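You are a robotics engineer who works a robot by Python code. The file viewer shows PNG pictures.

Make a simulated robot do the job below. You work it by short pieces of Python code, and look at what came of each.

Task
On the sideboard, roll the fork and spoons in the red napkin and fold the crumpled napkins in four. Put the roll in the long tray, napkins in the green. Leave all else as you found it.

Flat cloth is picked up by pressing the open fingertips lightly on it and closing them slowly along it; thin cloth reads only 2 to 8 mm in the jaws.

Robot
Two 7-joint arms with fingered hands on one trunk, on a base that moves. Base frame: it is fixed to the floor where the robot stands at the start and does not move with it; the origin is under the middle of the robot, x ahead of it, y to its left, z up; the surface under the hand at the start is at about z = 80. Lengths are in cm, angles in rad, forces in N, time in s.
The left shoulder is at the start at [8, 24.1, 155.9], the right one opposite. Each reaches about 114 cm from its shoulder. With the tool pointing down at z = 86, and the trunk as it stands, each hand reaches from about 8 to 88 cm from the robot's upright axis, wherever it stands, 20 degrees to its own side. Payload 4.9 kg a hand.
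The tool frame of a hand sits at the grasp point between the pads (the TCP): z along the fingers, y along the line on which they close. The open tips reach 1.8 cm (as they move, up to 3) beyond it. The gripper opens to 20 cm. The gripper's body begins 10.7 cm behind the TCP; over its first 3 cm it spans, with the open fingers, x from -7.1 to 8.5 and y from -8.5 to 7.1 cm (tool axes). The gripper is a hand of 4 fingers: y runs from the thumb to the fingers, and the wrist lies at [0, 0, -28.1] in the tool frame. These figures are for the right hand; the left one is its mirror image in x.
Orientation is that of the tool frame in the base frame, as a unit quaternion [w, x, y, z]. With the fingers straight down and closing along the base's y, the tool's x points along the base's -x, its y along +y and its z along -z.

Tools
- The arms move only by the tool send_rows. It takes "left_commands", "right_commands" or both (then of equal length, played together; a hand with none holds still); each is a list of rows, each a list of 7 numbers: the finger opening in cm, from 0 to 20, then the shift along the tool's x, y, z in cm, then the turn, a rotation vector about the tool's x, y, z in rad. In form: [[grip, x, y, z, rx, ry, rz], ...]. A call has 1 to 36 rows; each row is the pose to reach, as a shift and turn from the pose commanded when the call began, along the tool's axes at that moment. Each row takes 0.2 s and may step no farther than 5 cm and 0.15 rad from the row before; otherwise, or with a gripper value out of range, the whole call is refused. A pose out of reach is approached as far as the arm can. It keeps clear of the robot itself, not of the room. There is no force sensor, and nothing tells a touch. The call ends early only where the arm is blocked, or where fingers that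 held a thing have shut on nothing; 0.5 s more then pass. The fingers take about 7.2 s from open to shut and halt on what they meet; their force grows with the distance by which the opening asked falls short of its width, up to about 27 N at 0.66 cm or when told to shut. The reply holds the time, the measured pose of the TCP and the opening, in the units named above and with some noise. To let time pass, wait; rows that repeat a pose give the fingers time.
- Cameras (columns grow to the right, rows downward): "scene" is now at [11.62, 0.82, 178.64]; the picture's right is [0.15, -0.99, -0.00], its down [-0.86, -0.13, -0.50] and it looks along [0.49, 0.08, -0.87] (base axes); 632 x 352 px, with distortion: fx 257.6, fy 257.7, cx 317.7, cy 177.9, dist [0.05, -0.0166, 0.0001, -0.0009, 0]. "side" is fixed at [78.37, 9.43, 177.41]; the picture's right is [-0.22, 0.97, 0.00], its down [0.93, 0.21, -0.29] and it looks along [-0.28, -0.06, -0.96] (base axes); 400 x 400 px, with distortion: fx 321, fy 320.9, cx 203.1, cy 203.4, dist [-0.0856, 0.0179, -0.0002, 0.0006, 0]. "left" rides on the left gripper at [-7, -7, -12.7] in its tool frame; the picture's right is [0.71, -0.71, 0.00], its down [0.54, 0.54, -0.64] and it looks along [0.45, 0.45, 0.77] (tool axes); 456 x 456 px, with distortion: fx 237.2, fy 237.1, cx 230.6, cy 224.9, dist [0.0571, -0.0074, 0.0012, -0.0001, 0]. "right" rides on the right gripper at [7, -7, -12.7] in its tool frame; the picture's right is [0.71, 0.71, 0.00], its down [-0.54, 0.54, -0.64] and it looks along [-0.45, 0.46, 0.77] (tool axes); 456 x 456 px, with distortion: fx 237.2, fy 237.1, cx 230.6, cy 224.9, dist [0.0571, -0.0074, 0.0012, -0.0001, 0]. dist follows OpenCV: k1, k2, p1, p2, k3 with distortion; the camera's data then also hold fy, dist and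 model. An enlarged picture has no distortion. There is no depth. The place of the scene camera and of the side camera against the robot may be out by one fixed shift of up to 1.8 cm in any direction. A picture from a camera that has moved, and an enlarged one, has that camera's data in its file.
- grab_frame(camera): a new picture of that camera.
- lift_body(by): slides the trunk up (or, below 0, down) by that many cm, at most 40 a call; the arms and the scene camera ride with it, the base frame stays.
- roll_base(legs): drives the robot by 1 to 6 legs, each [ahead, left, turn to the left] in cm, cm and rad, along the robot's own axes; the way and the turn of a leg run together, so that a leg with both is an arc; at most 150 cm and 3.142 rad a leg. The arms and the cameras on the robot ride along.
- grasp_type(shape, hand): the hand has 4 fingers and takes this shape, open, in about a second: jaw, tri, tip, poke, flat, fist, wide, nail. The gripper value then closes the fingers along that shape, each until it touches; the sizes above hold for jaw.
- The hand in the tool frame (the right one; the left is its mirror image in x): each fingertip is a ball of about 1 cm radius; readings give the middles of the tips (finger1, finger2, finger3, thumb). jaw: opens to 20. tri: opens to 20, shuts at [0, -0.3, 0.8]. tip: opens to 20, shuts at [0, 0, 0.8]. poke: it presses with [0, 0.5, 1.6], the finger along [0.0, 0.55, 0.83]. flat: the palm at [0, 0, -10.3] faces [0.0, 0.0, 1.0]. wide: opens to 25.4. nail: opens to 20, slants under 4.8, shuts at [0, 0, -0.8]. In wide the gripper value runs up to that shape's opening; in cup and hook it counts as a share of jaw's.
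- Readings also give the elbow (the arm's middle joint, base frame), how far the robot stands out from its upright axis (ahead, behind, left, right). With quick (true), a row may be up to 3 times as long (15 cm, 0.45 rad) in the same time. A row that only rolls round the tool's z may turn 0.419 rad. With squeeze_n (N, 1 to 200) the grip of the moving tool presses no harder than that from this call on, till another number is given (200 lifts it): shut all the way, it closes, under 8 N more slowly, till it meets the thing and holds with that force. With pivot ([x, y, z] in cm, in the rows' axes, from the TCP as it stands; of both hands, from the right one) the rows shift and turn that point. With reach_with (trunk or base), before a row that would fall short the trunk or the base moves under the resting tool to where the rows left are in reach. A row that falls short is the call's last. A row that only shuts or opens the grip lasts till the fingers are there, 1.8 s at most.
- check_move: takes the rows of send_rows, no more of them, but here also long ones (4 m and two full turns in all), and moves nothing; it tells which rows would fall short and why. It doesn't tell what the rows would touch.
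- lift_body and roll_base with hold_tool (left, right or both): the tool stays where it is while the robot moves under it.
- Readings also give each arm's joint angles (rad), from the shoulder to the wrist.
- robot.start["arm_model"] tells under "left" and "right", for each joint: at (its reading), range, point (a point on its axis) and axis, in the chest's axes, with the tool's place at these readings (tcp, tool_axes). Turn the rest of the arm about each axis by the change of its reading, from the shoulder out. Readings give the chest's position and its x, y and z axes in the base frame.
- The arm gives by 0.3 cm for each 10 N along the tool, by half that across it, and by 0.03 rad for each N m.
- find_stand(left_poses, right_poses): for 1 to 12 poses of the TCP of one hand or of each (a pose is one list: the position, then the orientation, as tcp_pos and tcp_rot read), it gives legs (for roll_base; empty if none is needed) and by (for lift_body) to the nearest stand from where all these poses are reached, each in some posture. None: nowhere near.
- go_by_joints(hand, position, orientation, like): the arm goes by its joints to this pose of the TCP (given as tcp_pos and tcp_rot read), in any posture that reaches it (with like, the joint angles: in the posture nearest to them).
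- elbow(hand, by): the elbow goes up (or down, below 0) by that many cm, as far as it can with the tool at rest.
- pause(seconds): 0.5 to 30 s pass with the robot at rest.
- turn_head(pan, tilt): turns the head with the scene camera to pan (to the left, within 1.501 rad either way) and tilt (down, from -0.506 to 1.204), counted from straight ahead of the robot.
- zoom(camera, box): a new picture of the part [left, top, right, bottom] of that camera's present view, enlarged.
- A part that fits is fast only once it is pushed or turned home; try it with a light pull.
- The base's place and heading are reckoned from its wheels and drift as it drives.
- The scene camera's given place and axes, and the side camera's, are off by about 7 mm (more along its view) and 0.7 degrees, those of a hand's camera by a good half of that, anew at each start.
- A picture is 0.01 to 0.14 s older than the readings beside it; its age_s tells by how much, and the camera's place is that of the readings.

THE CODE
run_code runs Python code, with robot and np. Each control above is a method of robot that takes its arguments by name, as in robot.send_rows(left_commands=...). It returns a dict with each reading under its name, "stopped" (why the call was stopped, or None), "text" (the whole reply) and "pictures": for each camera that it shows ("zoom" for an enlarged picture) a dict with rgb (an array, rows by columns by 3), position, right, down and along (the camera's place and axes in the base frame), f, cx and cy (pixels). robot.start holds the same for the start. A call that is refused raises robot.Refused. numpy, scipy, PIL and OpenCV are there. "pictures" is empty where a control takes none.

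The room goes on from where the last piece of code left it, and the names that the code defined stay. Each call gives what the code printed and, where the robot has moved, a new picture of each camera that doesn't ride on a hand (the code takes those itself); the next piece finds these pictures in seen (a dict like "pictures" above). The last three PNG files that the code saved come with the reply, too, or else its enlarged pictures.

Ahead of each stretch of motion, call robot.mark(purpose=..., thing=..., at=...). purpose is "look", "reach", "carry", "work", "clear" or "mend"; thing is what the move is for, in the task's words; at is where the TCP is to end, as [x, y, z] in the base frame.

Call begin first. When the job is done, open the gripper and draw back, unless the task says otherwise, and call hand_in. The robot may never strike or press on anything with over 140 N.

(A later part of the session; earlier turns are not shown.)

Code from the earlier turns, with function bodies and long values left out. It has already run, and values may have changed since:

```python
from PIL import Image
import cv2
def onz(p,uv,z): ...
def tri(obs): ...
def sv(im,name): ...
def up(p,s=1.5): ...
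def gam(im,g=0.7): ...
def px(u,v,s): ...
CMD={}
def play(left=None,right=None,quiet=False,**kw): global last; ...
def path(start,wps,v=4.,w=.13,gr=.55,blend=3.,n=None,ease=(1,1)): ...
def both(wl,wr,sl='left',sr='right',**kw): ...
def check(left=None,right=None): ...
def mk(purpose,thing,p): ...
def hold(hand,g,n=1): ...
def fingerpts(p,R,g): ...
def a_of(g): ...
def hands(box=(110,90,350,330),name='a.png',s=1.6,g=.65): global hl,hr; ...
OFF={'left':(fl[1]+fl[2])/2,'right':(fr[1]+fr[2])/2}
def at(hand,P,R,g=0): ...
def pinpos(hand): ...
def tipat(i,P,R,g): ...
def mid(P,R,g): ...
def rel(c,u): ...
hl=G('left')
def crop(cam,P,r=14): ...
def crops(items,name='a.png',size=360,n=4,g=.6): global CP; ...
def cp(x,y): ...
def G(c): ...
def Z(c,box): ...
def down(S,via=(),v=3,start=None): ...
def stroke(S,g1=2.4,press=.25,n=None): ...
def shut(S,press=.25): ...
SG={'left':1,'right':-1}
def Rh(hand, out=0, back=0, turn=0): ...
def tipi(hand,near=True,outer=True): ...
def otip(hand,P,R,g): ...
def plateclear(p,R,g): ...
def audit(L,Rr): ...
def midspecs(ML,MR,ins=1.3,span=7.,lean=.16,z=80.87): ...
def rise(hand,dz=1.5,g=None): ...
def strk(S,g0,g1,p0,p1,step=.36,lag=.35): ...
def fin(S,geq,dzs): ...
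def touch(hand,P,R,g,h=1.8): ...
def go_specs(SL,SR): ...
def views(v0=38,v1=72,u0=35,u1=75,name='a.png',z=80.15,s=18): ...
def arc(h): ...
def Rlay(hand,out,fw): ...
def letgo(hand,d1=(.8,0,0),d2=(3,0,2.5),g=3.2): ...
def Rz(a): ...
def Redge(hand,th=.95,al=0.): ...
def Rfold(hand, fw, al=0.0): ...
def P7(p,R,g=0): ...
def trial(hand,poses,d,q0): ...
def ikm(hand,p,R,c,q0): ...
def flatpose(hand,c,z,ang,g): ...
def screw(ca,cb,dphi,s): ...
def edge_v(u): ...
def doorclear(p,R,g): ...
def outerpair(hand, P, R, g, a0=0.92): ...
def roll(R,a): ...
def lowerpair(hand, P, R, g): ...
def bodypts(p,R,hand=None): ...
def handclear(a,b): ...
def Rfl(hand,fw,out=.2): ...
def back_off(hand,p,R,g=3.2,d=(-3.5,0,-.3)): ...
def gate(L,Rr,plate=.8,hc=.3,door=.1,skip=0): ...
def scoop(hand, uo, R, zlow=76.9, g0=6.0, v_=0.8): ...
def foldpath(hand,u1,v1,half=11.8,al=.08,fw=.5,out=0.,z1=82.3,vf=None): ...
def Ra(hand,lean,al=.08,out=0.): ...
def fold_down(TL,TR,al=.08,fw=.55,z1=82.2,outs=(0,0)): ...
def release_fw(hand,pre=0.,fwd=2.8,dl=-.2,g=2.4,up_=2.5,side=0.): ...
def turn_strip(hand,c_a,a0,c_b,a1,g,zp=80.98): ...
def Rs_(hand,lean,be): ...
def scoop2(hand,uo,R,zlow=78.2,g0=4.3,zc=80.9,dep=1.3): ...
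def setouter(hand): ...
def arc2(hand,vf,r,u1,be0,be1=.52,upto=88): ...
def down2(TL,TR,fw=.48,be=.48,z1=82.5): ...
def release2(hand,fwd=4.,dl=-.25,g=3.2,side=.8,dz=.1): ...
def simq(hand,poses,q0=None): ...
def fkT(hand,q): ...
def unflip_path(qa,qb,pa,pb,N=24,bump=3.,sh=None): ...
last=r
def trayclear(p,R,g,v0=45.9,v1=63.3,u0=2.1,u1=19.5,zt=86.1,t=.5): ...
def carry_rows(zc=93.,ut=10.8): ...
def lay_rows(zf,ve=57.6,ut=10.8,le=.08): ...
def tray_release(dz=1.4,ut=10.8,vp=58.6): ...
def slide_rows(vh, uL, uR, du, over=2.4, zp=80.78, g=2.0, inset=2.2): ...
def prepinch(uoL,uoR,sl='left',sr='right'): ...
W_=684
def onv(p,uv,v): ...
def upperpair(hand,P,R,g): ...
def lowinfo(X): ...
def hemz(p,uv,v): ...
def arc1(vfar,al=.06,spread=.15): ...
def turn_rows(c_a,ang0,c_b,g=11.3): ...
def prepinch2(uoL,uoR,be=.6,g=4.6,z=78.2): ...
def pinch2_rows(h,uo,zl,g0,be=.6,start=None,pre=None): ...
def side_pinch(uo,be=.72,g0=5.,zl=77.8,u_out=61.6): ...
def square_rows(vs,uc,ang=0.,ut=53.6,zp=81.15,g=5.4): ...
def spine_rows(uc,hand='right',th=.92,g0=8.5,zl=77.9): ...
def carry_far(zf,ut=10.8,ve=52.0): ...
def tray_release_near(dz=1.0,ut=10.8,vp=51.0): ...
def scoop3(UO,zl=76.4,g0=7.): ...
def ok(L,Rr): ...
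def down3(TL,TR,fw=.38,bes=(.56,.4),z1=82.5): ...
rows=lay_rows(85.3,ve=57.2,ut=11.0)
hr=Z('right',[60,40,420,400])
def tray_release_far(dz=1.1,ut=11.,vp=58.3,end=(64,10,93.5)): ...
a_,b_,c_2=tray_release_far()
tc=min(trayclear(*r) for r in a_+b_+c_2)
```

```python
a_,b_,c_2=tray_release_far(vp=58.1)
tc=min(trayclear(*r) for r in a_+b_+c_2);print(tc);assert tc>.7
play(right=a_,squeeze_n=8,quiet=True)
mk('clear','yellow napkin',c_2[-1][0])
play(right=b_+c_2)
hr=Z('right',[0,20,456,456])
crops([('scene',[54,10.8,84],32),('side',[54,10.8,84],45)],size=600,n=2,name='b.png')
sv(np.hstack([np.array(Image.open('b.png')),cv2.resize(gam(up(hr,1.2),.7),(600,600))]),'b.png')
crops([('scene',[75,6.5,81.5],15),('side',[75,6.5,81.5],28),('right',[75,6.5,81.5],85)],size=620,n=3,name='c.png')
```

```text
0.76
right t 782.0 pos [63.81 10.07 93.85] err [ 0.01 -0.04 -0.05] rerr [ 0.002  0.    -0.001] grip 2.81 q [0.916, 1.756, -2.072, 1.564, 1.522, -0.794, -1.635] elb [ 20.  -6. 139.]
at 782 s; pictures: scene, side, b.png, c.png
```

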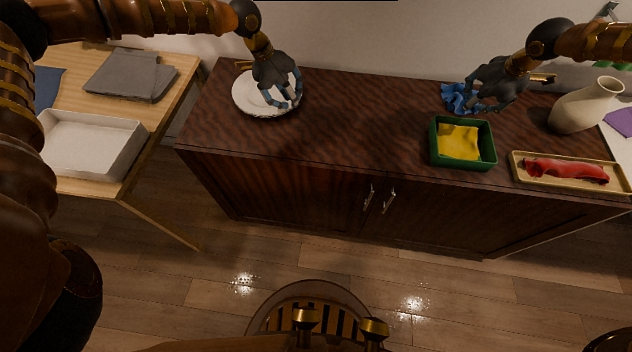

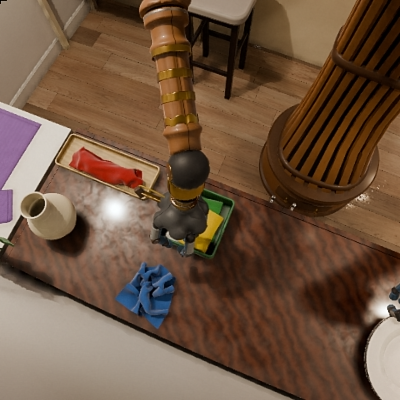

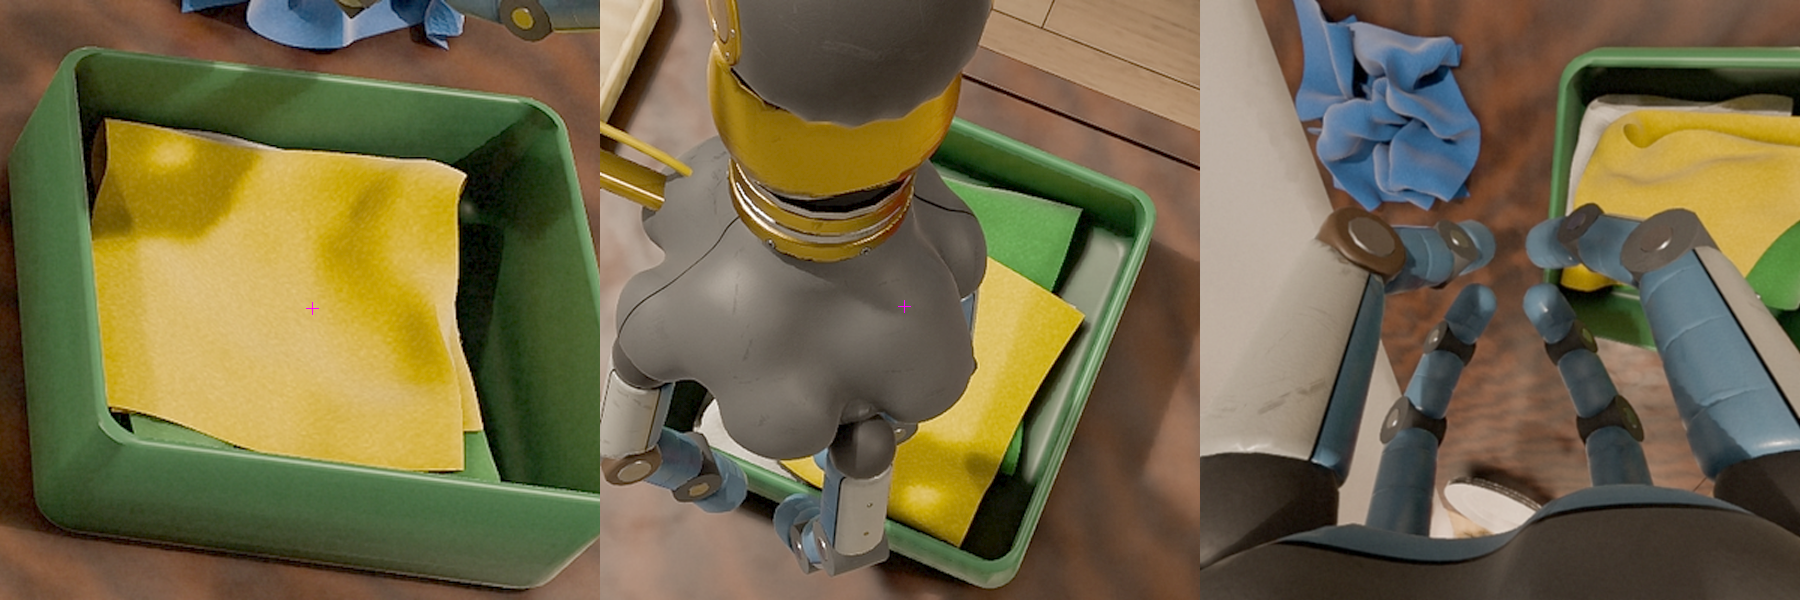

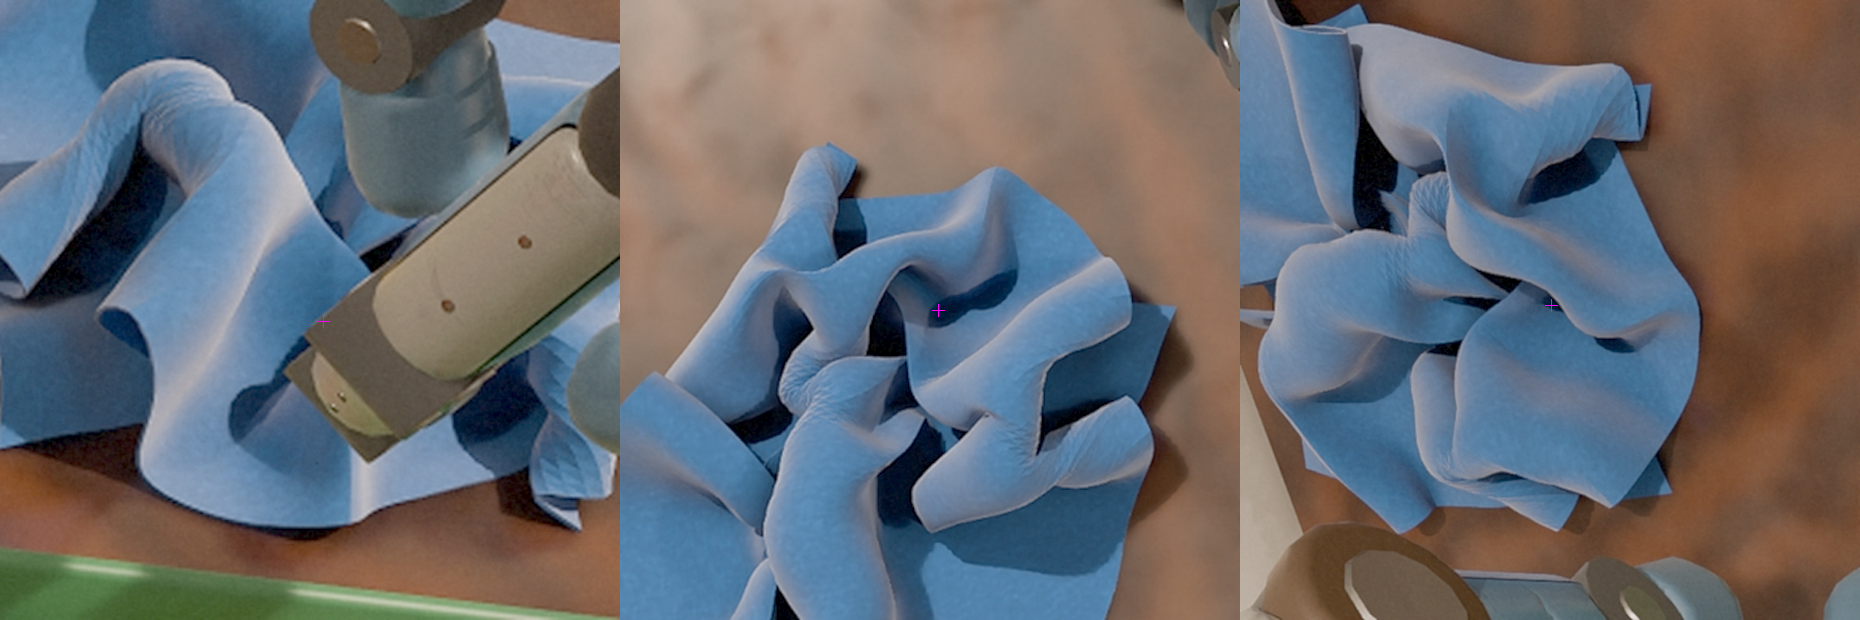

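```python
print('NL',tri([cp(1176,307),cp(1671,493)]))
print('pleatA',tri([cp(99,315),cp(1129,322),cp(1612,506)]))
print('pleatB',tri([cp(20,296),cp(1128,397),cp(1562,529)]))
print('NR',tri([cp(580,529),cp(828,143),cp(1651,85)]))
print('hem under A',onz(*cp(145,421),80.15).round(2))
RB=Rh('right',-.4,.33);gB=7.5
iB=tipi('right',True,False)
PB=np.array([73.5,11.45,80.75])
P=tipat(iB,PB,RB,gB);F=fingerpts(*P)
print([F[i*25][0].round(1).tolist() for i in range(4)],[F[i*25+8][0].round(1).tolist() for i in range(4)],trayclear(*P))
w=[tipat(iB,[70.5,14.5,89],Rh('right',-.25,.33),5.5),tipat(iB,PB+[-.2,1.9,2.2],RB,gB),tipat(iB,PB+[0,.5,.55],RB,gB),tipat(iB,PB,RB,gB)]
rows=path('right',w,v=[2,1.8,.9,.45],blend=.8,ease=(.5,1))
check(None,rows);print(min(trayclear(*r) for r in rows),simq('right',rows)[-1])
```

```text
NL (array([72.33, 12.22, 80.15]), [0.03, 0.03])
pleatA (array([73.11, 11.52, 82.83]), [0.16, 0.17, 0.17])
pleatB (array([74.83, 12.45, 82.24]), [0.64, 0.29, 0.61])
NR (array([72.1 ,  1.47, 79.95]), [0.1, 0.05, 0.07])
hem under A [73.3   9.32 80.15]
[[72.7, 5.3, 83.2], [73.5, 11.4, 80.8], [79.9, 11.4, 82.9], [79.0, 5.3, 85.4]] [[70.2, 4.4, 85.0], [71.5, 13.8, 81.3], [81.1, 13.8, 84.6], [79.8, 4.4, 88.3]] 3.55
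every row is in reach
right fingertips at the last pose, as now bent (base frame): [[74.5, -5.8, 83.1], [75.5, -2.8, 81.9], [78.7, -3.4, 83.0], [77.7, -6.4, 84.2]]
3.55 [ 0.43  1.51 -2.24  0.84  1.4  -0.95 -1.63  0.  ]
at 782 s; pictures: scene, side
```

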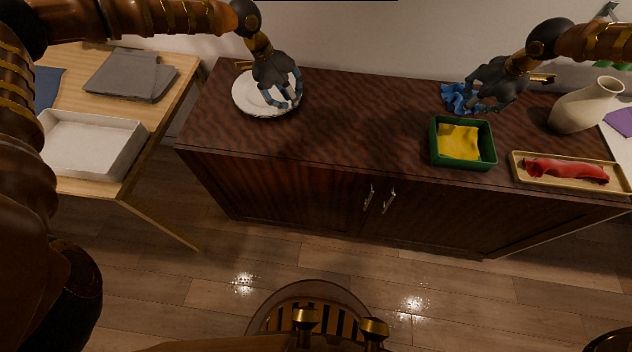

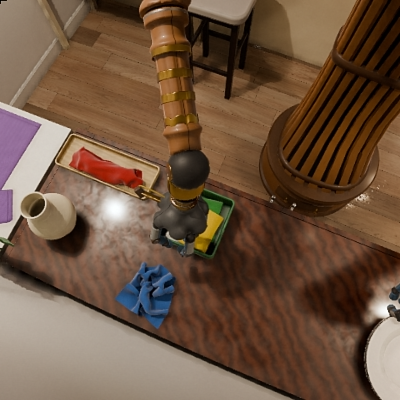

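```python
mk('reach','blue napkin',rows[-1][0])
play(right=rows)
hr=Z('right',[40,40,420,420])
crops([('scene',[74,10,81.5],15),('side',[75,9,81.5],28)],size=600,n=2,name='b.png')
sv(np.hstack([np.array(Image.open('b.png')),cv2.resize(gam(up(hr,1.2),.7),(600,600))]),'b.png')
w=[tipat(iB,[73.2,24,80.75],Rh('right',-.35,.36),gB),tipat(iB,[71.5,37,80.75],Rh('right',-.27,.4),gB),tipat(iB,[69.5,48,80.75],Rh('right',-.22,.45),gB)]
rows=path('right',w,v=1.8,blend=3,ease=(1.5,1.5))
check(None,rows);print(min(trayclear(*r) for r in rows),min(handclear(CMD['left'],r) for r in rows),simq('right',rows)[::6])
```

```text
right t 785.2 pos [76.13  8.71 83.87] err [0.11 0.04 0.1 ] rerr [ 0.007  0.    -0.002] grip 7.53 q [0.473, 1.491, -2.149, 0.883, 1.314, -1.002, -1.616] elb [ 31.  10. 127.]
every row is in reach
right fingertips at the last pose, as now bent (base frame): [[74.9, 29.3, 82.1], [76.7, 35.4, 80.9], [82.5, 34.6, 83.7], [80.8, 28.3, 85.0]]
2.74 11.39 [[ 0.46  1.48 -2.15  0.85  1.32 -1.   -1.63  0.  ]
 [ 0.39  1.49 -2.14  0.93  1.29 -1.02 -1.49  0.  ]
 [ 0.31  1.5  -2.12  1.01  1.26 -1.04 -1.34  0.  ]
 [ 0.21  1.5  -2.1   1.07  1.22 -1.05 -1.19  0.  ]]
at 785 s; pictures: scene, side, b.png
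```

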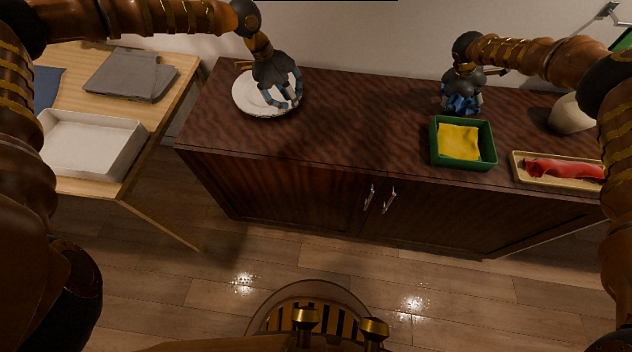

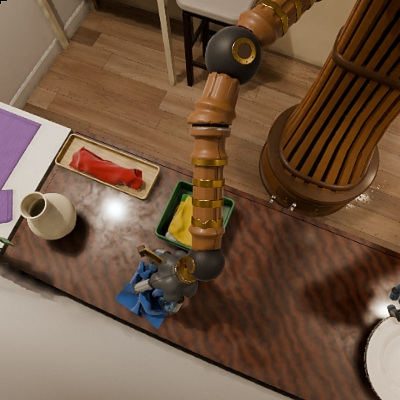

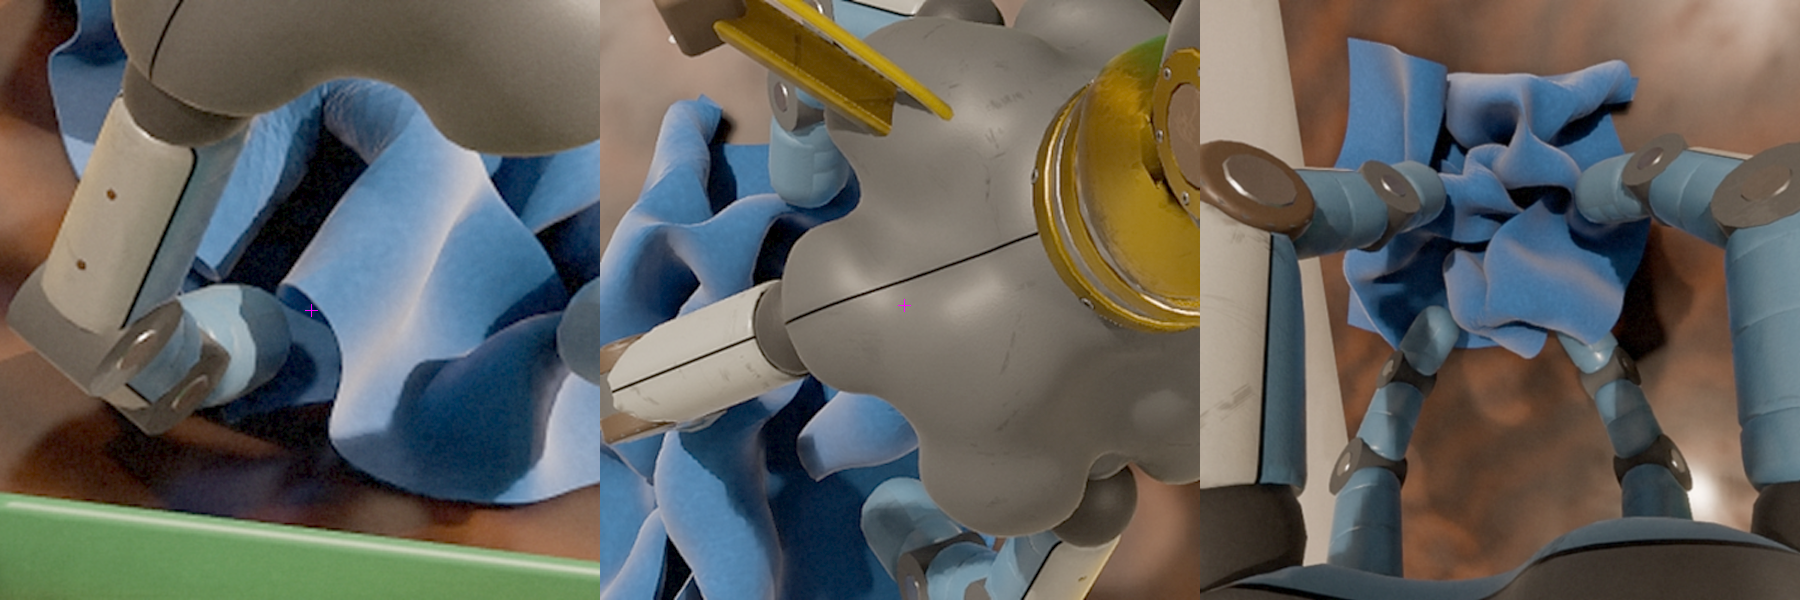

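```python
mk('work','blue napkin',rows[-1][0])
play(right=rows)
views(55,92,12,58,s=18)
```

```text
right t 790.4 pos [71.96 44.84 83.83] err [ 0.1  -0.05  0.26] rerr [ 0.004  0.007 -0.004] grip 7.53 q [0.155, 1.496, -2.08, 1.096, 1.183, -1.068, -1.096] elb [ 34.  24. 128.]
at 790 s; pictures: scene, side, a.png
```

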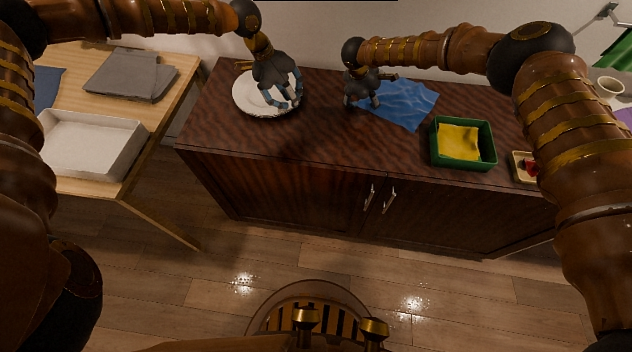

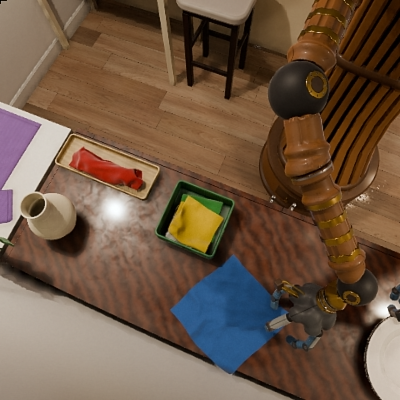

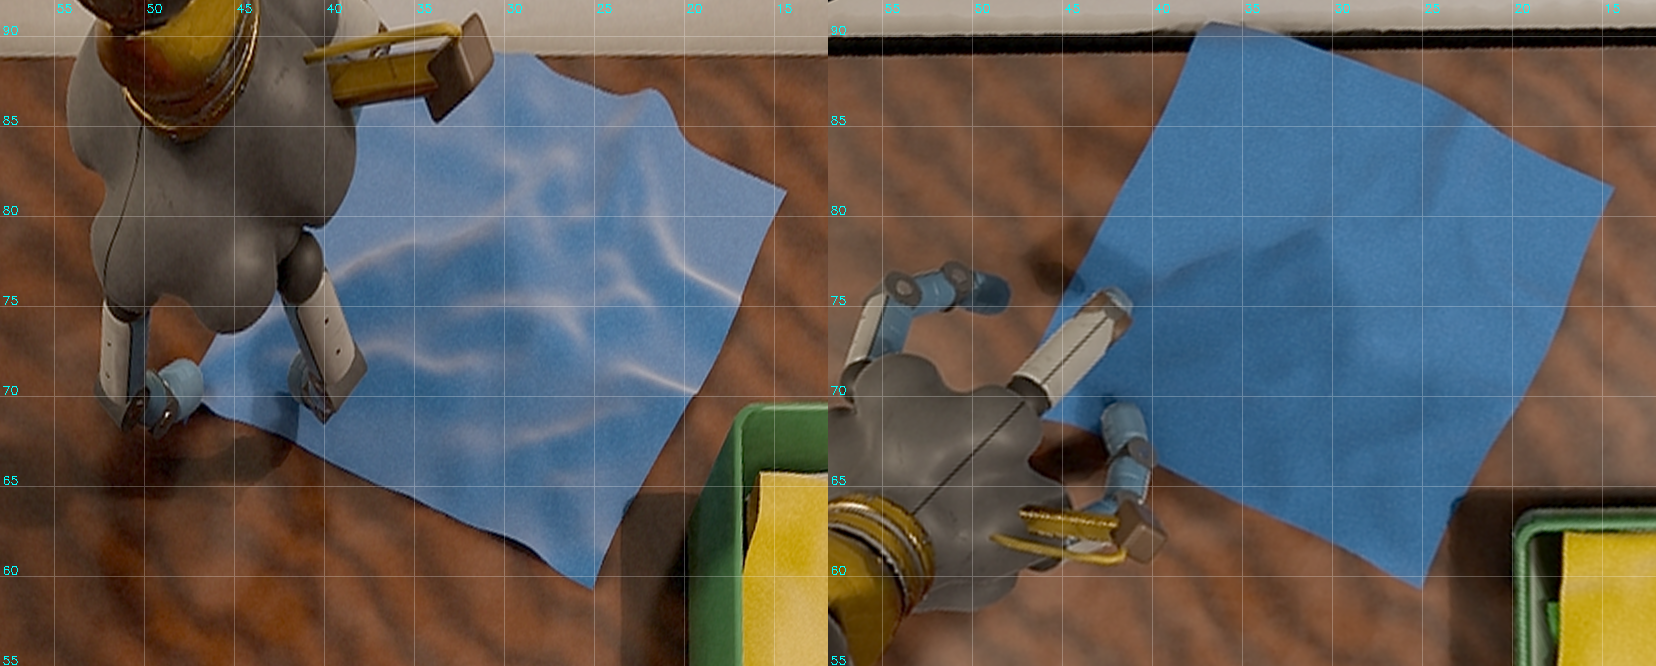

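```python
NR=np.array([59.35,25.0]);th0=np.radians(24.6);eu=np.array([np.sin(th0),np.cos(th0)]);ev_=np.array([np.cos(th0),-np.sin(th0)])
dep=5.3;iR=4.6;iL=2.4;Wd=25.5
PRb=NR+iR*eu+dep*ev_;PLb=NR+(Wd-iL)*eu+dep*ev_;sep=Wd-iL-iR;print(PRb,PLb,sep)
zp=80.78;g=2.
RRb=Rh('right',.13,.36);RLb=Rh('left',.25,.4,-.15)
p0,R0,g0=CMD['right']
wr=[(p0+[0,0,1.8],R0,g0),otip('right',[67,33,84.5],Rh('right',.05,.36),3.5),otip('right',[*PRb,82.6],RRb,g),otip('right',[*PRb,81.25],RRb,g),otip('right',[*PRb,zp],RRb,g)]
wl=[otip('left',[62,67,89],Rh('left',.3,.2),2.3),otip('left',[71.5,51,85],Rh('left',.27,.35,-.1),g),otip('left',[*PLb,82.6],RLb,g),otip('left',[*PLb,81.25],RLb,g),otip('left',[*PLb,zp],RLb,g)]
L,Rr=both(wl,wr,v=[1.3,2.4,1.8,1.,.45],blend=1.,ease=(.5,.5))
gate(L,Rr);ok(L,Rr);print(min(trayclear(*r) for r in Rr))
c0=(PRb+PLb)/2;cf=np.array([42.1,55.5]);WL=[];WR=[]
for c,t in[(c0+[-3.5,8.5],th0*.68),([58.5,52.3],th0*.22),([51,55.1],0.),(cf,-.012)]:
    e=np.array([np.sin(t),np.cos(t)]);c=np.array(c);s=1-t/th0
    WL.append(otip('left',[*(c+e*(sep/2+.1*s)),zp],Rh('left',.25,.4-.07*s,-.15*(1-s)),g));WR.append(otip('right',[*(c-e*(sep/2+.1*s)),zp],Rh('right',.13+.09*s,.36),g))
L2,R2=both(WL,WR,sl=L[-1],sr=Rr[-1],v=1.6,blend=4,ease=(1.5,1.5))
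gate(L2,R2);print(min(trayclear(*r) for r in R2))
tp=lambda h,P:P[0]-otip(h,[0,0,0],P[1],P[2])[0]
print([round(float(np.linalg.norm(tp('left',a)-tp('right',b))),1) for a,b in zip(L2,R2)]);print(simq('right',Rr+R2)[::6])
```

```text
[66.08384302 26.9761979 ] [73.78503768 43.79706592] 18.5
n 22 plate 5.94 hands 5.46 tray 1.49 door 9
every row is in reach
1.49
n 29 plate 5.74 hands 5.55 tray 1.69 door 9
1.69
[18.5, 18.6, 18.6, 18.6, 18.6, 18.6, 18.6, 18.6, 18.5, 18.4, 18.3, 18.2, 18.1, 18.1, 18.1, 18.2, 18.2, 18.3, 18.3, 18.4, 18.4, 18.5, 18.6, 18.7, 18.7, 18.7, 18.7, 18.7, 18.7]
[[ 0.15  1.49 -2.08  1.08  1.18 -1.06 -1.11  0.  ]
 [ 0.34  1.53 -2.05  1.26  1.22 -0.98 -1.18  0.  ]
 [ 0.54  1.53 -2.01  1.36  1.32 -0.87 -1.36  0.  ]
 [ 0.68  1.48 -2.02  1.39  1.36 -0.77 -1.51  0.  ]
 [ 0.66  1.47 -2.02  1.39  1.33 -0.76 -1.47  0.  ]
 [ 0.6   1.47 -2.02  1.49  1.23 -0.78 -1.29  0.  ]
 [ 0.58  1.45 -2.02  1.63  1.1  -0.82 -1.09  0.  ]
 [ 0.61  1.43 -2.02  1.82  0.93 -0.89 -0.89  0.  ]
 [ 0.66  1.4  -2.05  2.02  0.79 -0.99 -0.74  0.  ]]
at 790 s; pictures: scene, side
```

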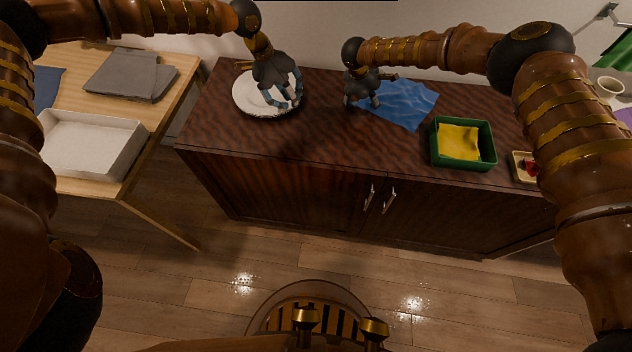

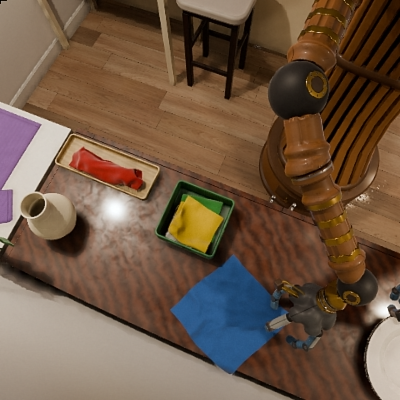

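```python
mk('reach','blue napkin',Rr[-1][0])
play(L,Rr,quiet=True)
WL[-1]=(WL[-1][0]+[.2,0,0],)+WL[-1][1:];WR[-1]=(WR[-1][0]+[.2,0,0],)+WR[-1][1:]
L2,R2=both(WL,WR,v=1.6,blend=4,ease=(1.5,1.5));ok(L2,R2)
mk('work','blue napkin',R2[-1][0])
play(L2,R2)
views(32,68,35,73,s=19)
```

```text
every row is in reach
left t 802.3 pos [43.04 63.93 82.5 ] err [-0.13  0.25  0.2 ] rerr [-0.003 -0.006  0.003] grip 1.99 q [0.857, 1.454, -2.103, 2.073, 0.853, -0.864, -0.902] elb [ 20. 106. 126.]
right t 802.3 pos [43.43 47.42 82.52] err [0.08 0.07 0.22] rerr [-0.    -0.002  0.003] grip 2.07 q [0.649, 1.417, -2.068, 2.04, 0.777, -0.995, -0.696] elb [ 27.   3. 124.]
at 802 s; pictures: scene, side, a.png
```

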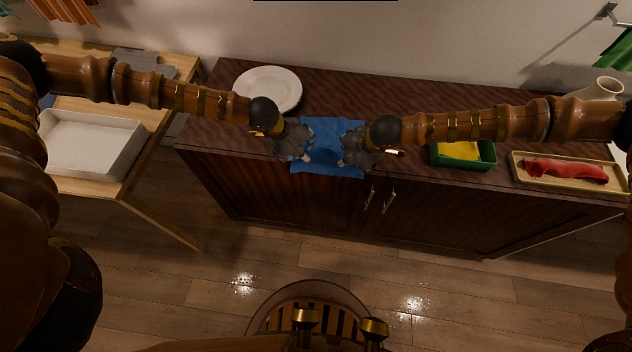

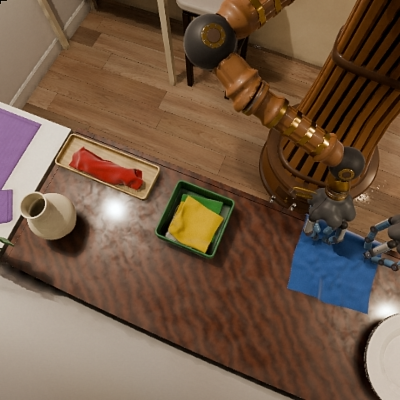

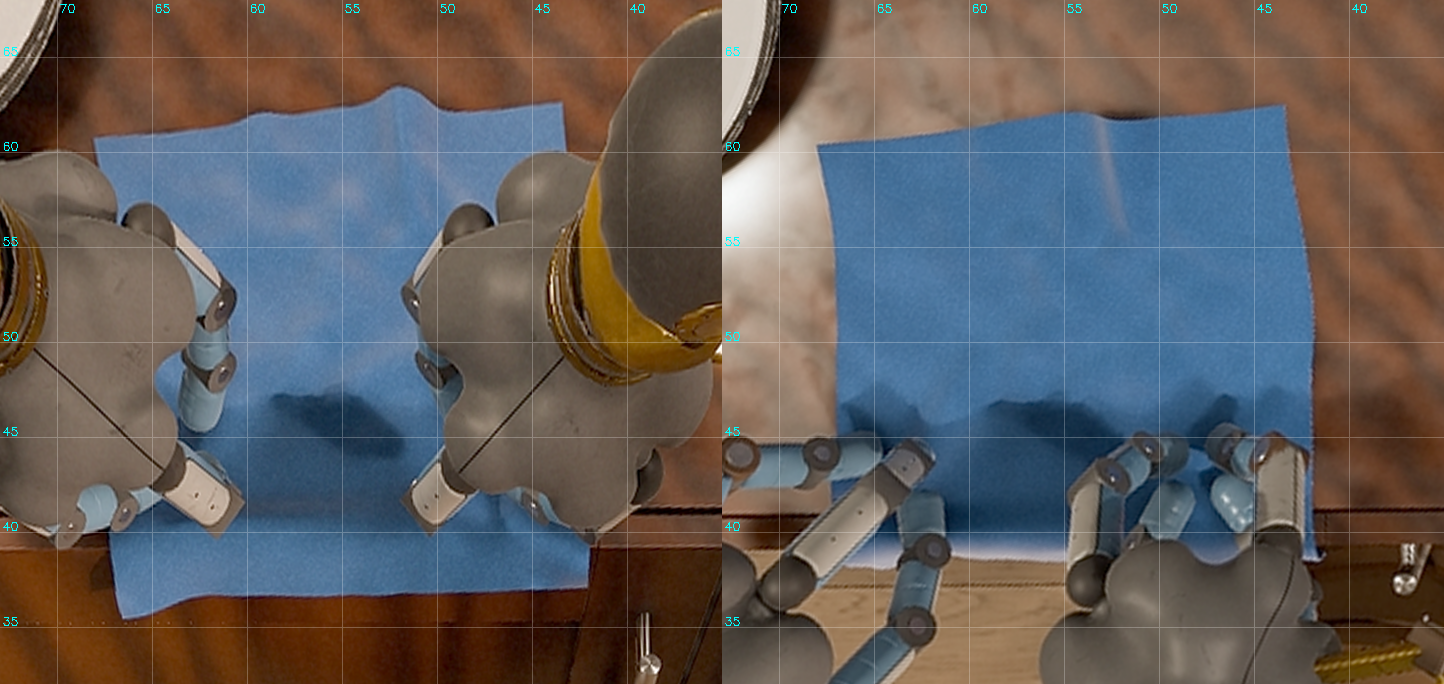

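```python
pl,pr=CMD['left'],CMD['right']
L,Rr=both([(pl[0]+[1.15,0,0],pl[1],pl[2])],[(pr[0]+[0.,0,0],pr[1],pr[2])],v=.6,ease=(.5,.5))
play(L,Rr,quiet=True)
L2,R2=prepinch(66.0,43.2)
gate(L2[3:],R2[3:]);ok(L2,R2)
mk('reach','blue napkin',[37.5,44.2,81])
play(L2,R2)
hands(box=(110,90,350,330),s=1.5)
views(32,68,35,73,s=16,name='b.png')
```

```text
n 9 plate 17.62 hands 3.11 tray 20.34 door 1.32
every row is in reach
left t 807.3 pos [35.06 63.14 80.03] err [ 0.01  0.04 -0.  ] rerr [-0.004 -0.003 -0.003] grip 5.89 q [0.834, 1.178, -2.475, 2.271, -0.279, -1.477, -0.461] elb [ 18. 103. 113.]
right t 807.3 pos [35.04 46.16 80.08] err [-0.    0.06  0.05] rerr [0.001 0.001 0.001] grip 6.12 q [0.499, 1.218, -2.416, 2.215, -0.098, -1.648, -0.255] elb [ 27.  10. 115.]
at 807 s; pictures: scene, side, a.png, b.png
```

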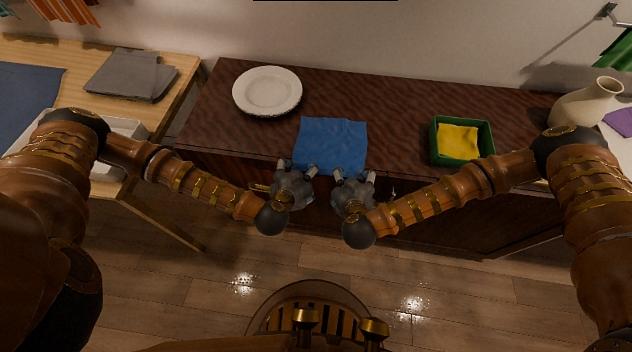

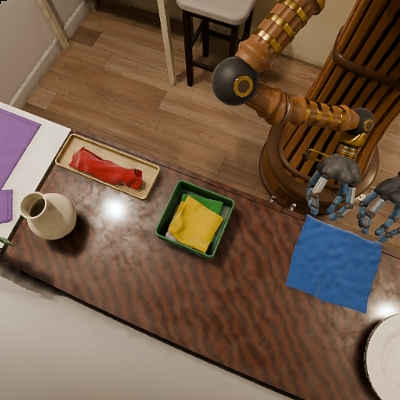

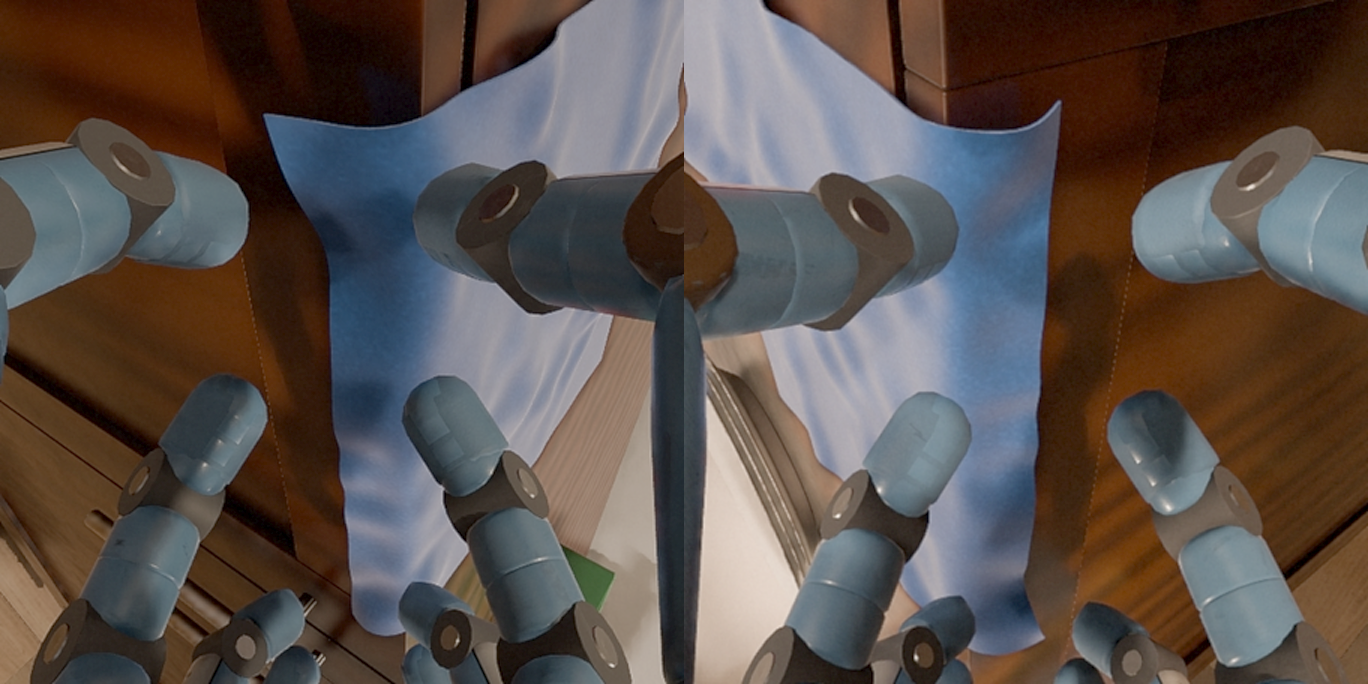

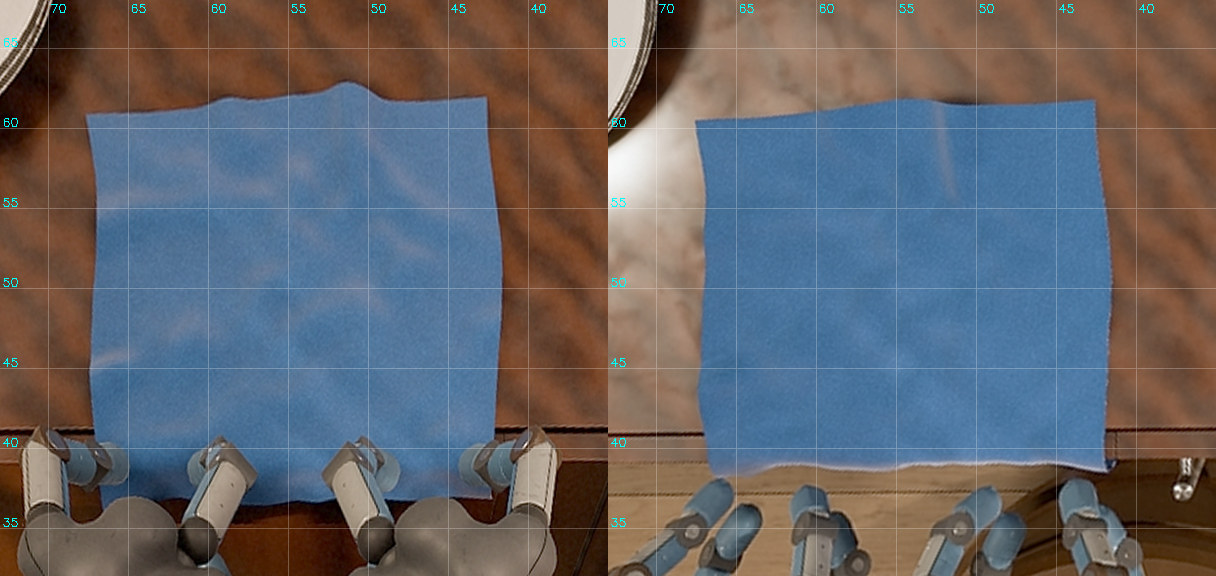

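```python
print('L',tri([(hl,px(264,114,1.5)),(hr,px(1044-W_,637,1.5))]))
for v in(37.3,37.8,38.3,38.8):
    print(v,onv(hl,px(305,210,1.5),v),onv(hl,px(330,330,1.5),v),onv(hl,px(340,480,1.5),v),'|',onv(hr,px(1060-W_,100,1.5),v),onv(hr,px(1052-W_,210,1.5),v),onv(hr,px(1044-W_,330,1.5),v),onv(hr,px(1035-W_,480,1.5),v))
o=G('scene')['position']
for a in([36.5,55,80.15],[36.8,42.4,80.15]):
    a=np.array(a);print([(o+(a-o)*(z-o[2])/(a[2]-o[2])).round(2).tolist() for z in(76.5,77,77.5,78)])
```

```text
L (array([37.14, 67.17, 76.6 ]), [0.13, 0.13])
37.3 [37.3  64.78 77.27] [37.3  61.06 77.8 ] [37.3  53.99 77.72] | [37.3  41.29 78.2 ] [37.3  43.87 78.19] [37.3  47.54 78.15] [37.3  54.19 78.03]
37.8 [37.8  64.39 76.82] [37.8  60.52 77.36] [37.8  53.14 77.29] | [37.8  41.54 77.77] [37.8  44.24 77.76] [37.8  48.08 77.71] [37.8  55.03 77.59]
38.3 [38.3  64.   76.36] [38.3  59.97 76.93] [38.3  52.28 76.85] | [38.3  41.8  77.33] [38.3  44.61 77.32] [38.3  48.62 77.28] [38.3  55.87 77.15]
38.8 [38.8  63.61 75.91] [38.8  59.42 76.5 ] [38.8  51.43 76.42] | [38.8  42.05 76.89] [38.8  44.99 76.88] [38.8  49.16 76.84] [38.8  56.71 76.71]
[[38.62, 55.18, 76.5], [38.33, 55.15, 77.0], [38.04, 55.13, 77.5], [37.75, 55.1, 78.0]]
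[[38.94, 41.96, 76.5], [38.64, 42.02, 77.0], [38.35, 42.08, 77.5], [38.06, 42.14, 78.0]]
at 807 s; pictures: none, as the robot has not moved
```

```python
UO={'left':66.1,'right':43.15};W={};S={}
for h in UO:
    R=Redge(h,.81,.03);g=8.6;uc=UO[h]-SG[h]*(a_of(g)-.2)+(.2 if h=='right' else 0);ev=edge_v(UO[h])
    W[h]=[upperpair(h,[ev+.5,uc,81.6],R,g),upperpair(h,[ev+2.3,uc,81.4],R,g),upperpair(h,[ev+2.3,uc,80.8],R,g)]
    S[h]=[upperpair(h,[ev+3.8,uc,80.8],R,g)]
a_=both(W['left'],W['right'],v=[1.2,1.,.45],blend=.4,ease=(.5,.5));b_=both(S['left'],S['right'],sl=a_[0][-1],sr=a_[1][-1],v=.5,ease=(.5,.5))
L=a_[0]+b_[0];Rr=a_[1]+b_[1];audit(L,Rr);lowinfo([L[-1],Rr[-1]]);ok(L,Rr)
assert min(handclear(a,b) for a,b in zip(L,Rr))>.4
mk('work','blue napkin',Rr[-1][0])
play(L,Rr)
hands(box=(110,90,350,330),s=1.5)
views(32,68,35,73,s=16,name='b.png')
```

```text
n 13 plate 18.3 hands 0.88 green tray L/R 35.65 20.03 lowest 74.25 74.25
[37.6 59.  75.4] [43.  66.3 80.8] door 0.25 handle 16.6 g 8.6
[38.1 43.  75.4] [43.3 43.2 80.8] door 0.26 handle 0.66 g 8.6
every row is in reach
left t 810.3 pos [39.65 62.61 78.82] err [-0.09 -0.04  0.18] rerr [-0.011 -0.009 -0.003] grip 8.62 q [0.801, 1.187, -2.33, 2.183, -0.056, -1.388, -0.513] elb [ 19. 102. 114.]
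right t 810.3 pos [39.96 46.92 78.86] err [-0.06  0.12  0.22] rerr [ 0.008 -0.009  0.001] grip 8.7 q [0.501, 1.244, -2.297, 2.114, 0.087, -1.508, -0.307] elb [ 28.  10. 116.]
at 810 s; pictures: scene, side, a.png, b.png
```

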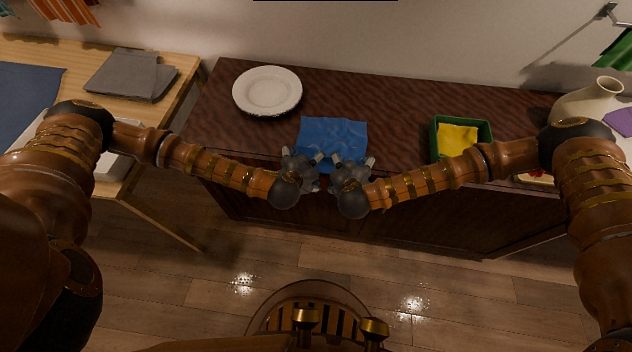

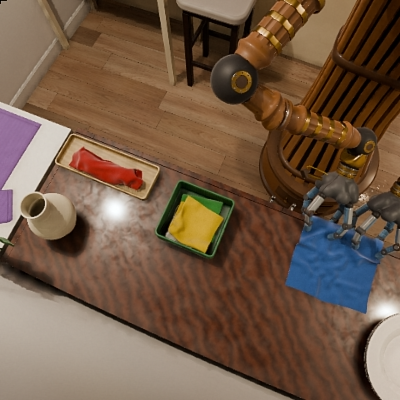

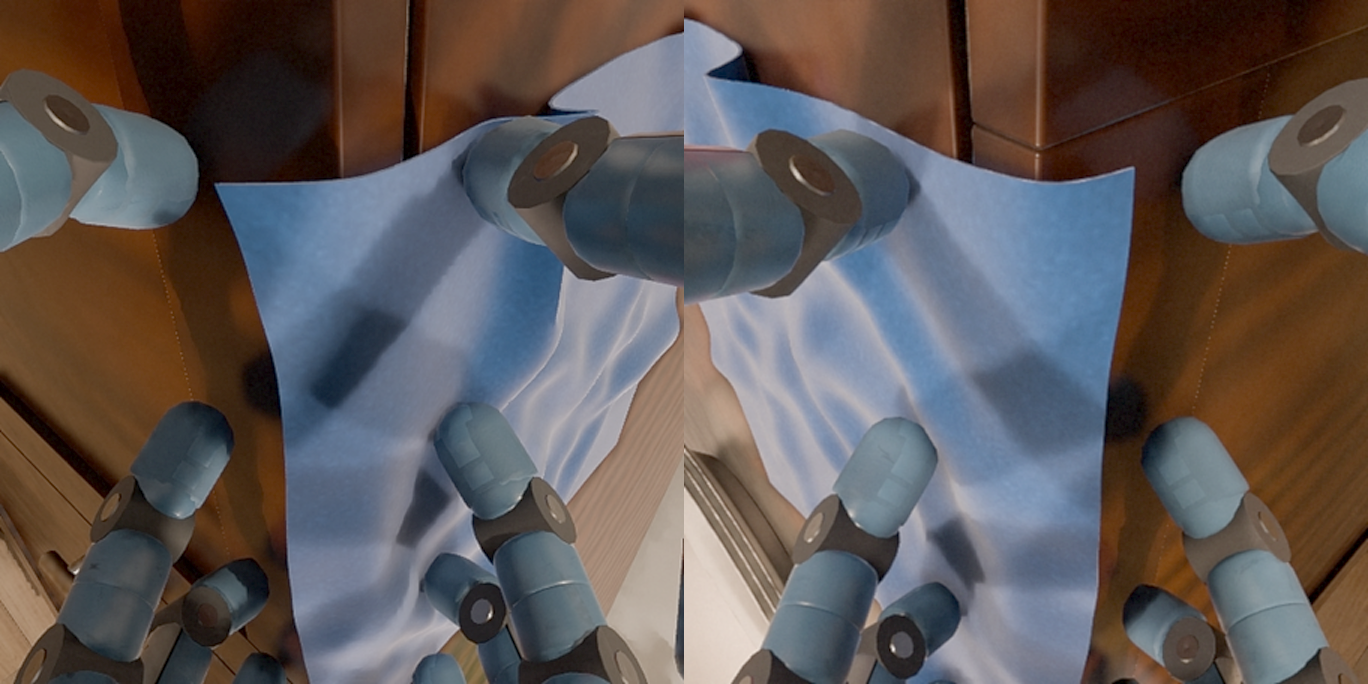

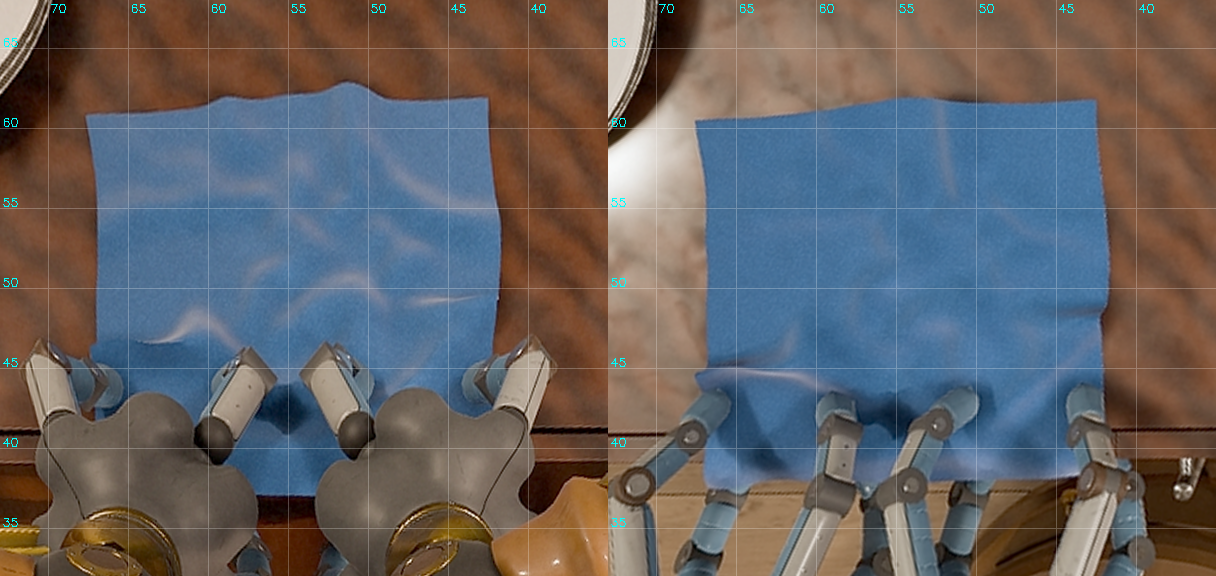

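```python
UO={'left':65.7,'right':43.15}
for h in UO:
    R=Redge(h,.92,.06);uo=UO[h];ev=edge_v(uo)
    W[h]=[otip(h,[ev-1.25,uo,76.6],Redge(h,.85,.04),8.),otip(h,[ev-1.2,uo,78.5],R,4.4),mid([ev-1.15,uo-SG[h]*.92,80.6],R,2.6)]
L,Rr=both(W['left'],W['right'],v=1.,blend=.5,ease=(0,0))
gate(L[1:],Rr[1:],door=0);ok(L,Rr)
mk('reach','blue napkin',Rr[-1][0])
play(L,Rr,squeeze_n=8,quiet=True)
play(hold('left',0,2),hold('right',0,2),squeeze_n=8)
for h in UO: OFF[h]=np.array(last[h+'_fingertips']).mean(0);print(last[h+'_fingertips'],pinpos(h).round(2))
hands(box=(110,90,350,330),s=1.5)
L,Rr=arc1(57.2)
gate(L,Rr,door=-.3);ok(L,Rr);print(simq('left',L)[::4],simq('right',Rr)[::4])
```

```text
n 11 plate 19.35 hands 1.11 tray 19.73 door 0.2
every row is in reach
left t 815.4 pos [37.11 64.84 81.11] err [-0.21  0.02  0.03] rerr [-0.004 -0.001 -0.002] grip 0.0 q [0.866, 1.215, -2.438, 2.274, -0.239, -1.436, -0.473] elb [ 17. 104. 114.]
right t 815.4 pos [37.57 44.07 81.1 ] err [-0.02  0.04  0.02] rerr [0.002 0.002 0.003] grip 0.0 q [0.55, 1.267, -2.4, 2.218, -0.073, -1.593, -0.265] elb [ 27.   7. 117.]
[[-1.14, 0.05, 1.43], [-0.25, 1.09, 1.36], [1.12, -0.09, 1.31], [-0.08, -1.13, 1.11]] [38.34 64.83 80.26]
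[[1.34, 0.23, 1.0], [0.23, 0.89, 1.28], [-1.18, -0.11, 1.31], [0.08, -0.93, 1.25]] [38.5  44.02 80.27]
n 15 plate 15.72 hands 8.08 tray 20.31 door 0.55
every row is in reach
[[ 0.85  1.22 -2.42  2.27 -0.21 -1.43 -0.48  0.  ]
 [ 0.87  1.29 -2.32  2.38  0.01 -1.45 -0.55  0.  ]
 [ 0.85  1.45 -2.01  2.33  0.69 -1.31 -0.74  0.  ]
 [ 0.74  1.49 -1.82  1.94  1.35 -1.3  -1.17  0.  ]] [[ 0.56  1.27 -2.4   2.22 -0.06 -1.58 -0.27  0.  ]
 [ 0.59  1.34 -2.3   2.33  0.13 -1.56 -0.33  0.  ]
 [ 0.66  1.49 -2.02  2.29  0.72 -1.34 -0.57  0.  ]
 [ 0.62  1.51 -1.83  1.91  1.36 -1.28 -1.05  0.  ]]
at 815 s; pictures: scene, side, a.png
```

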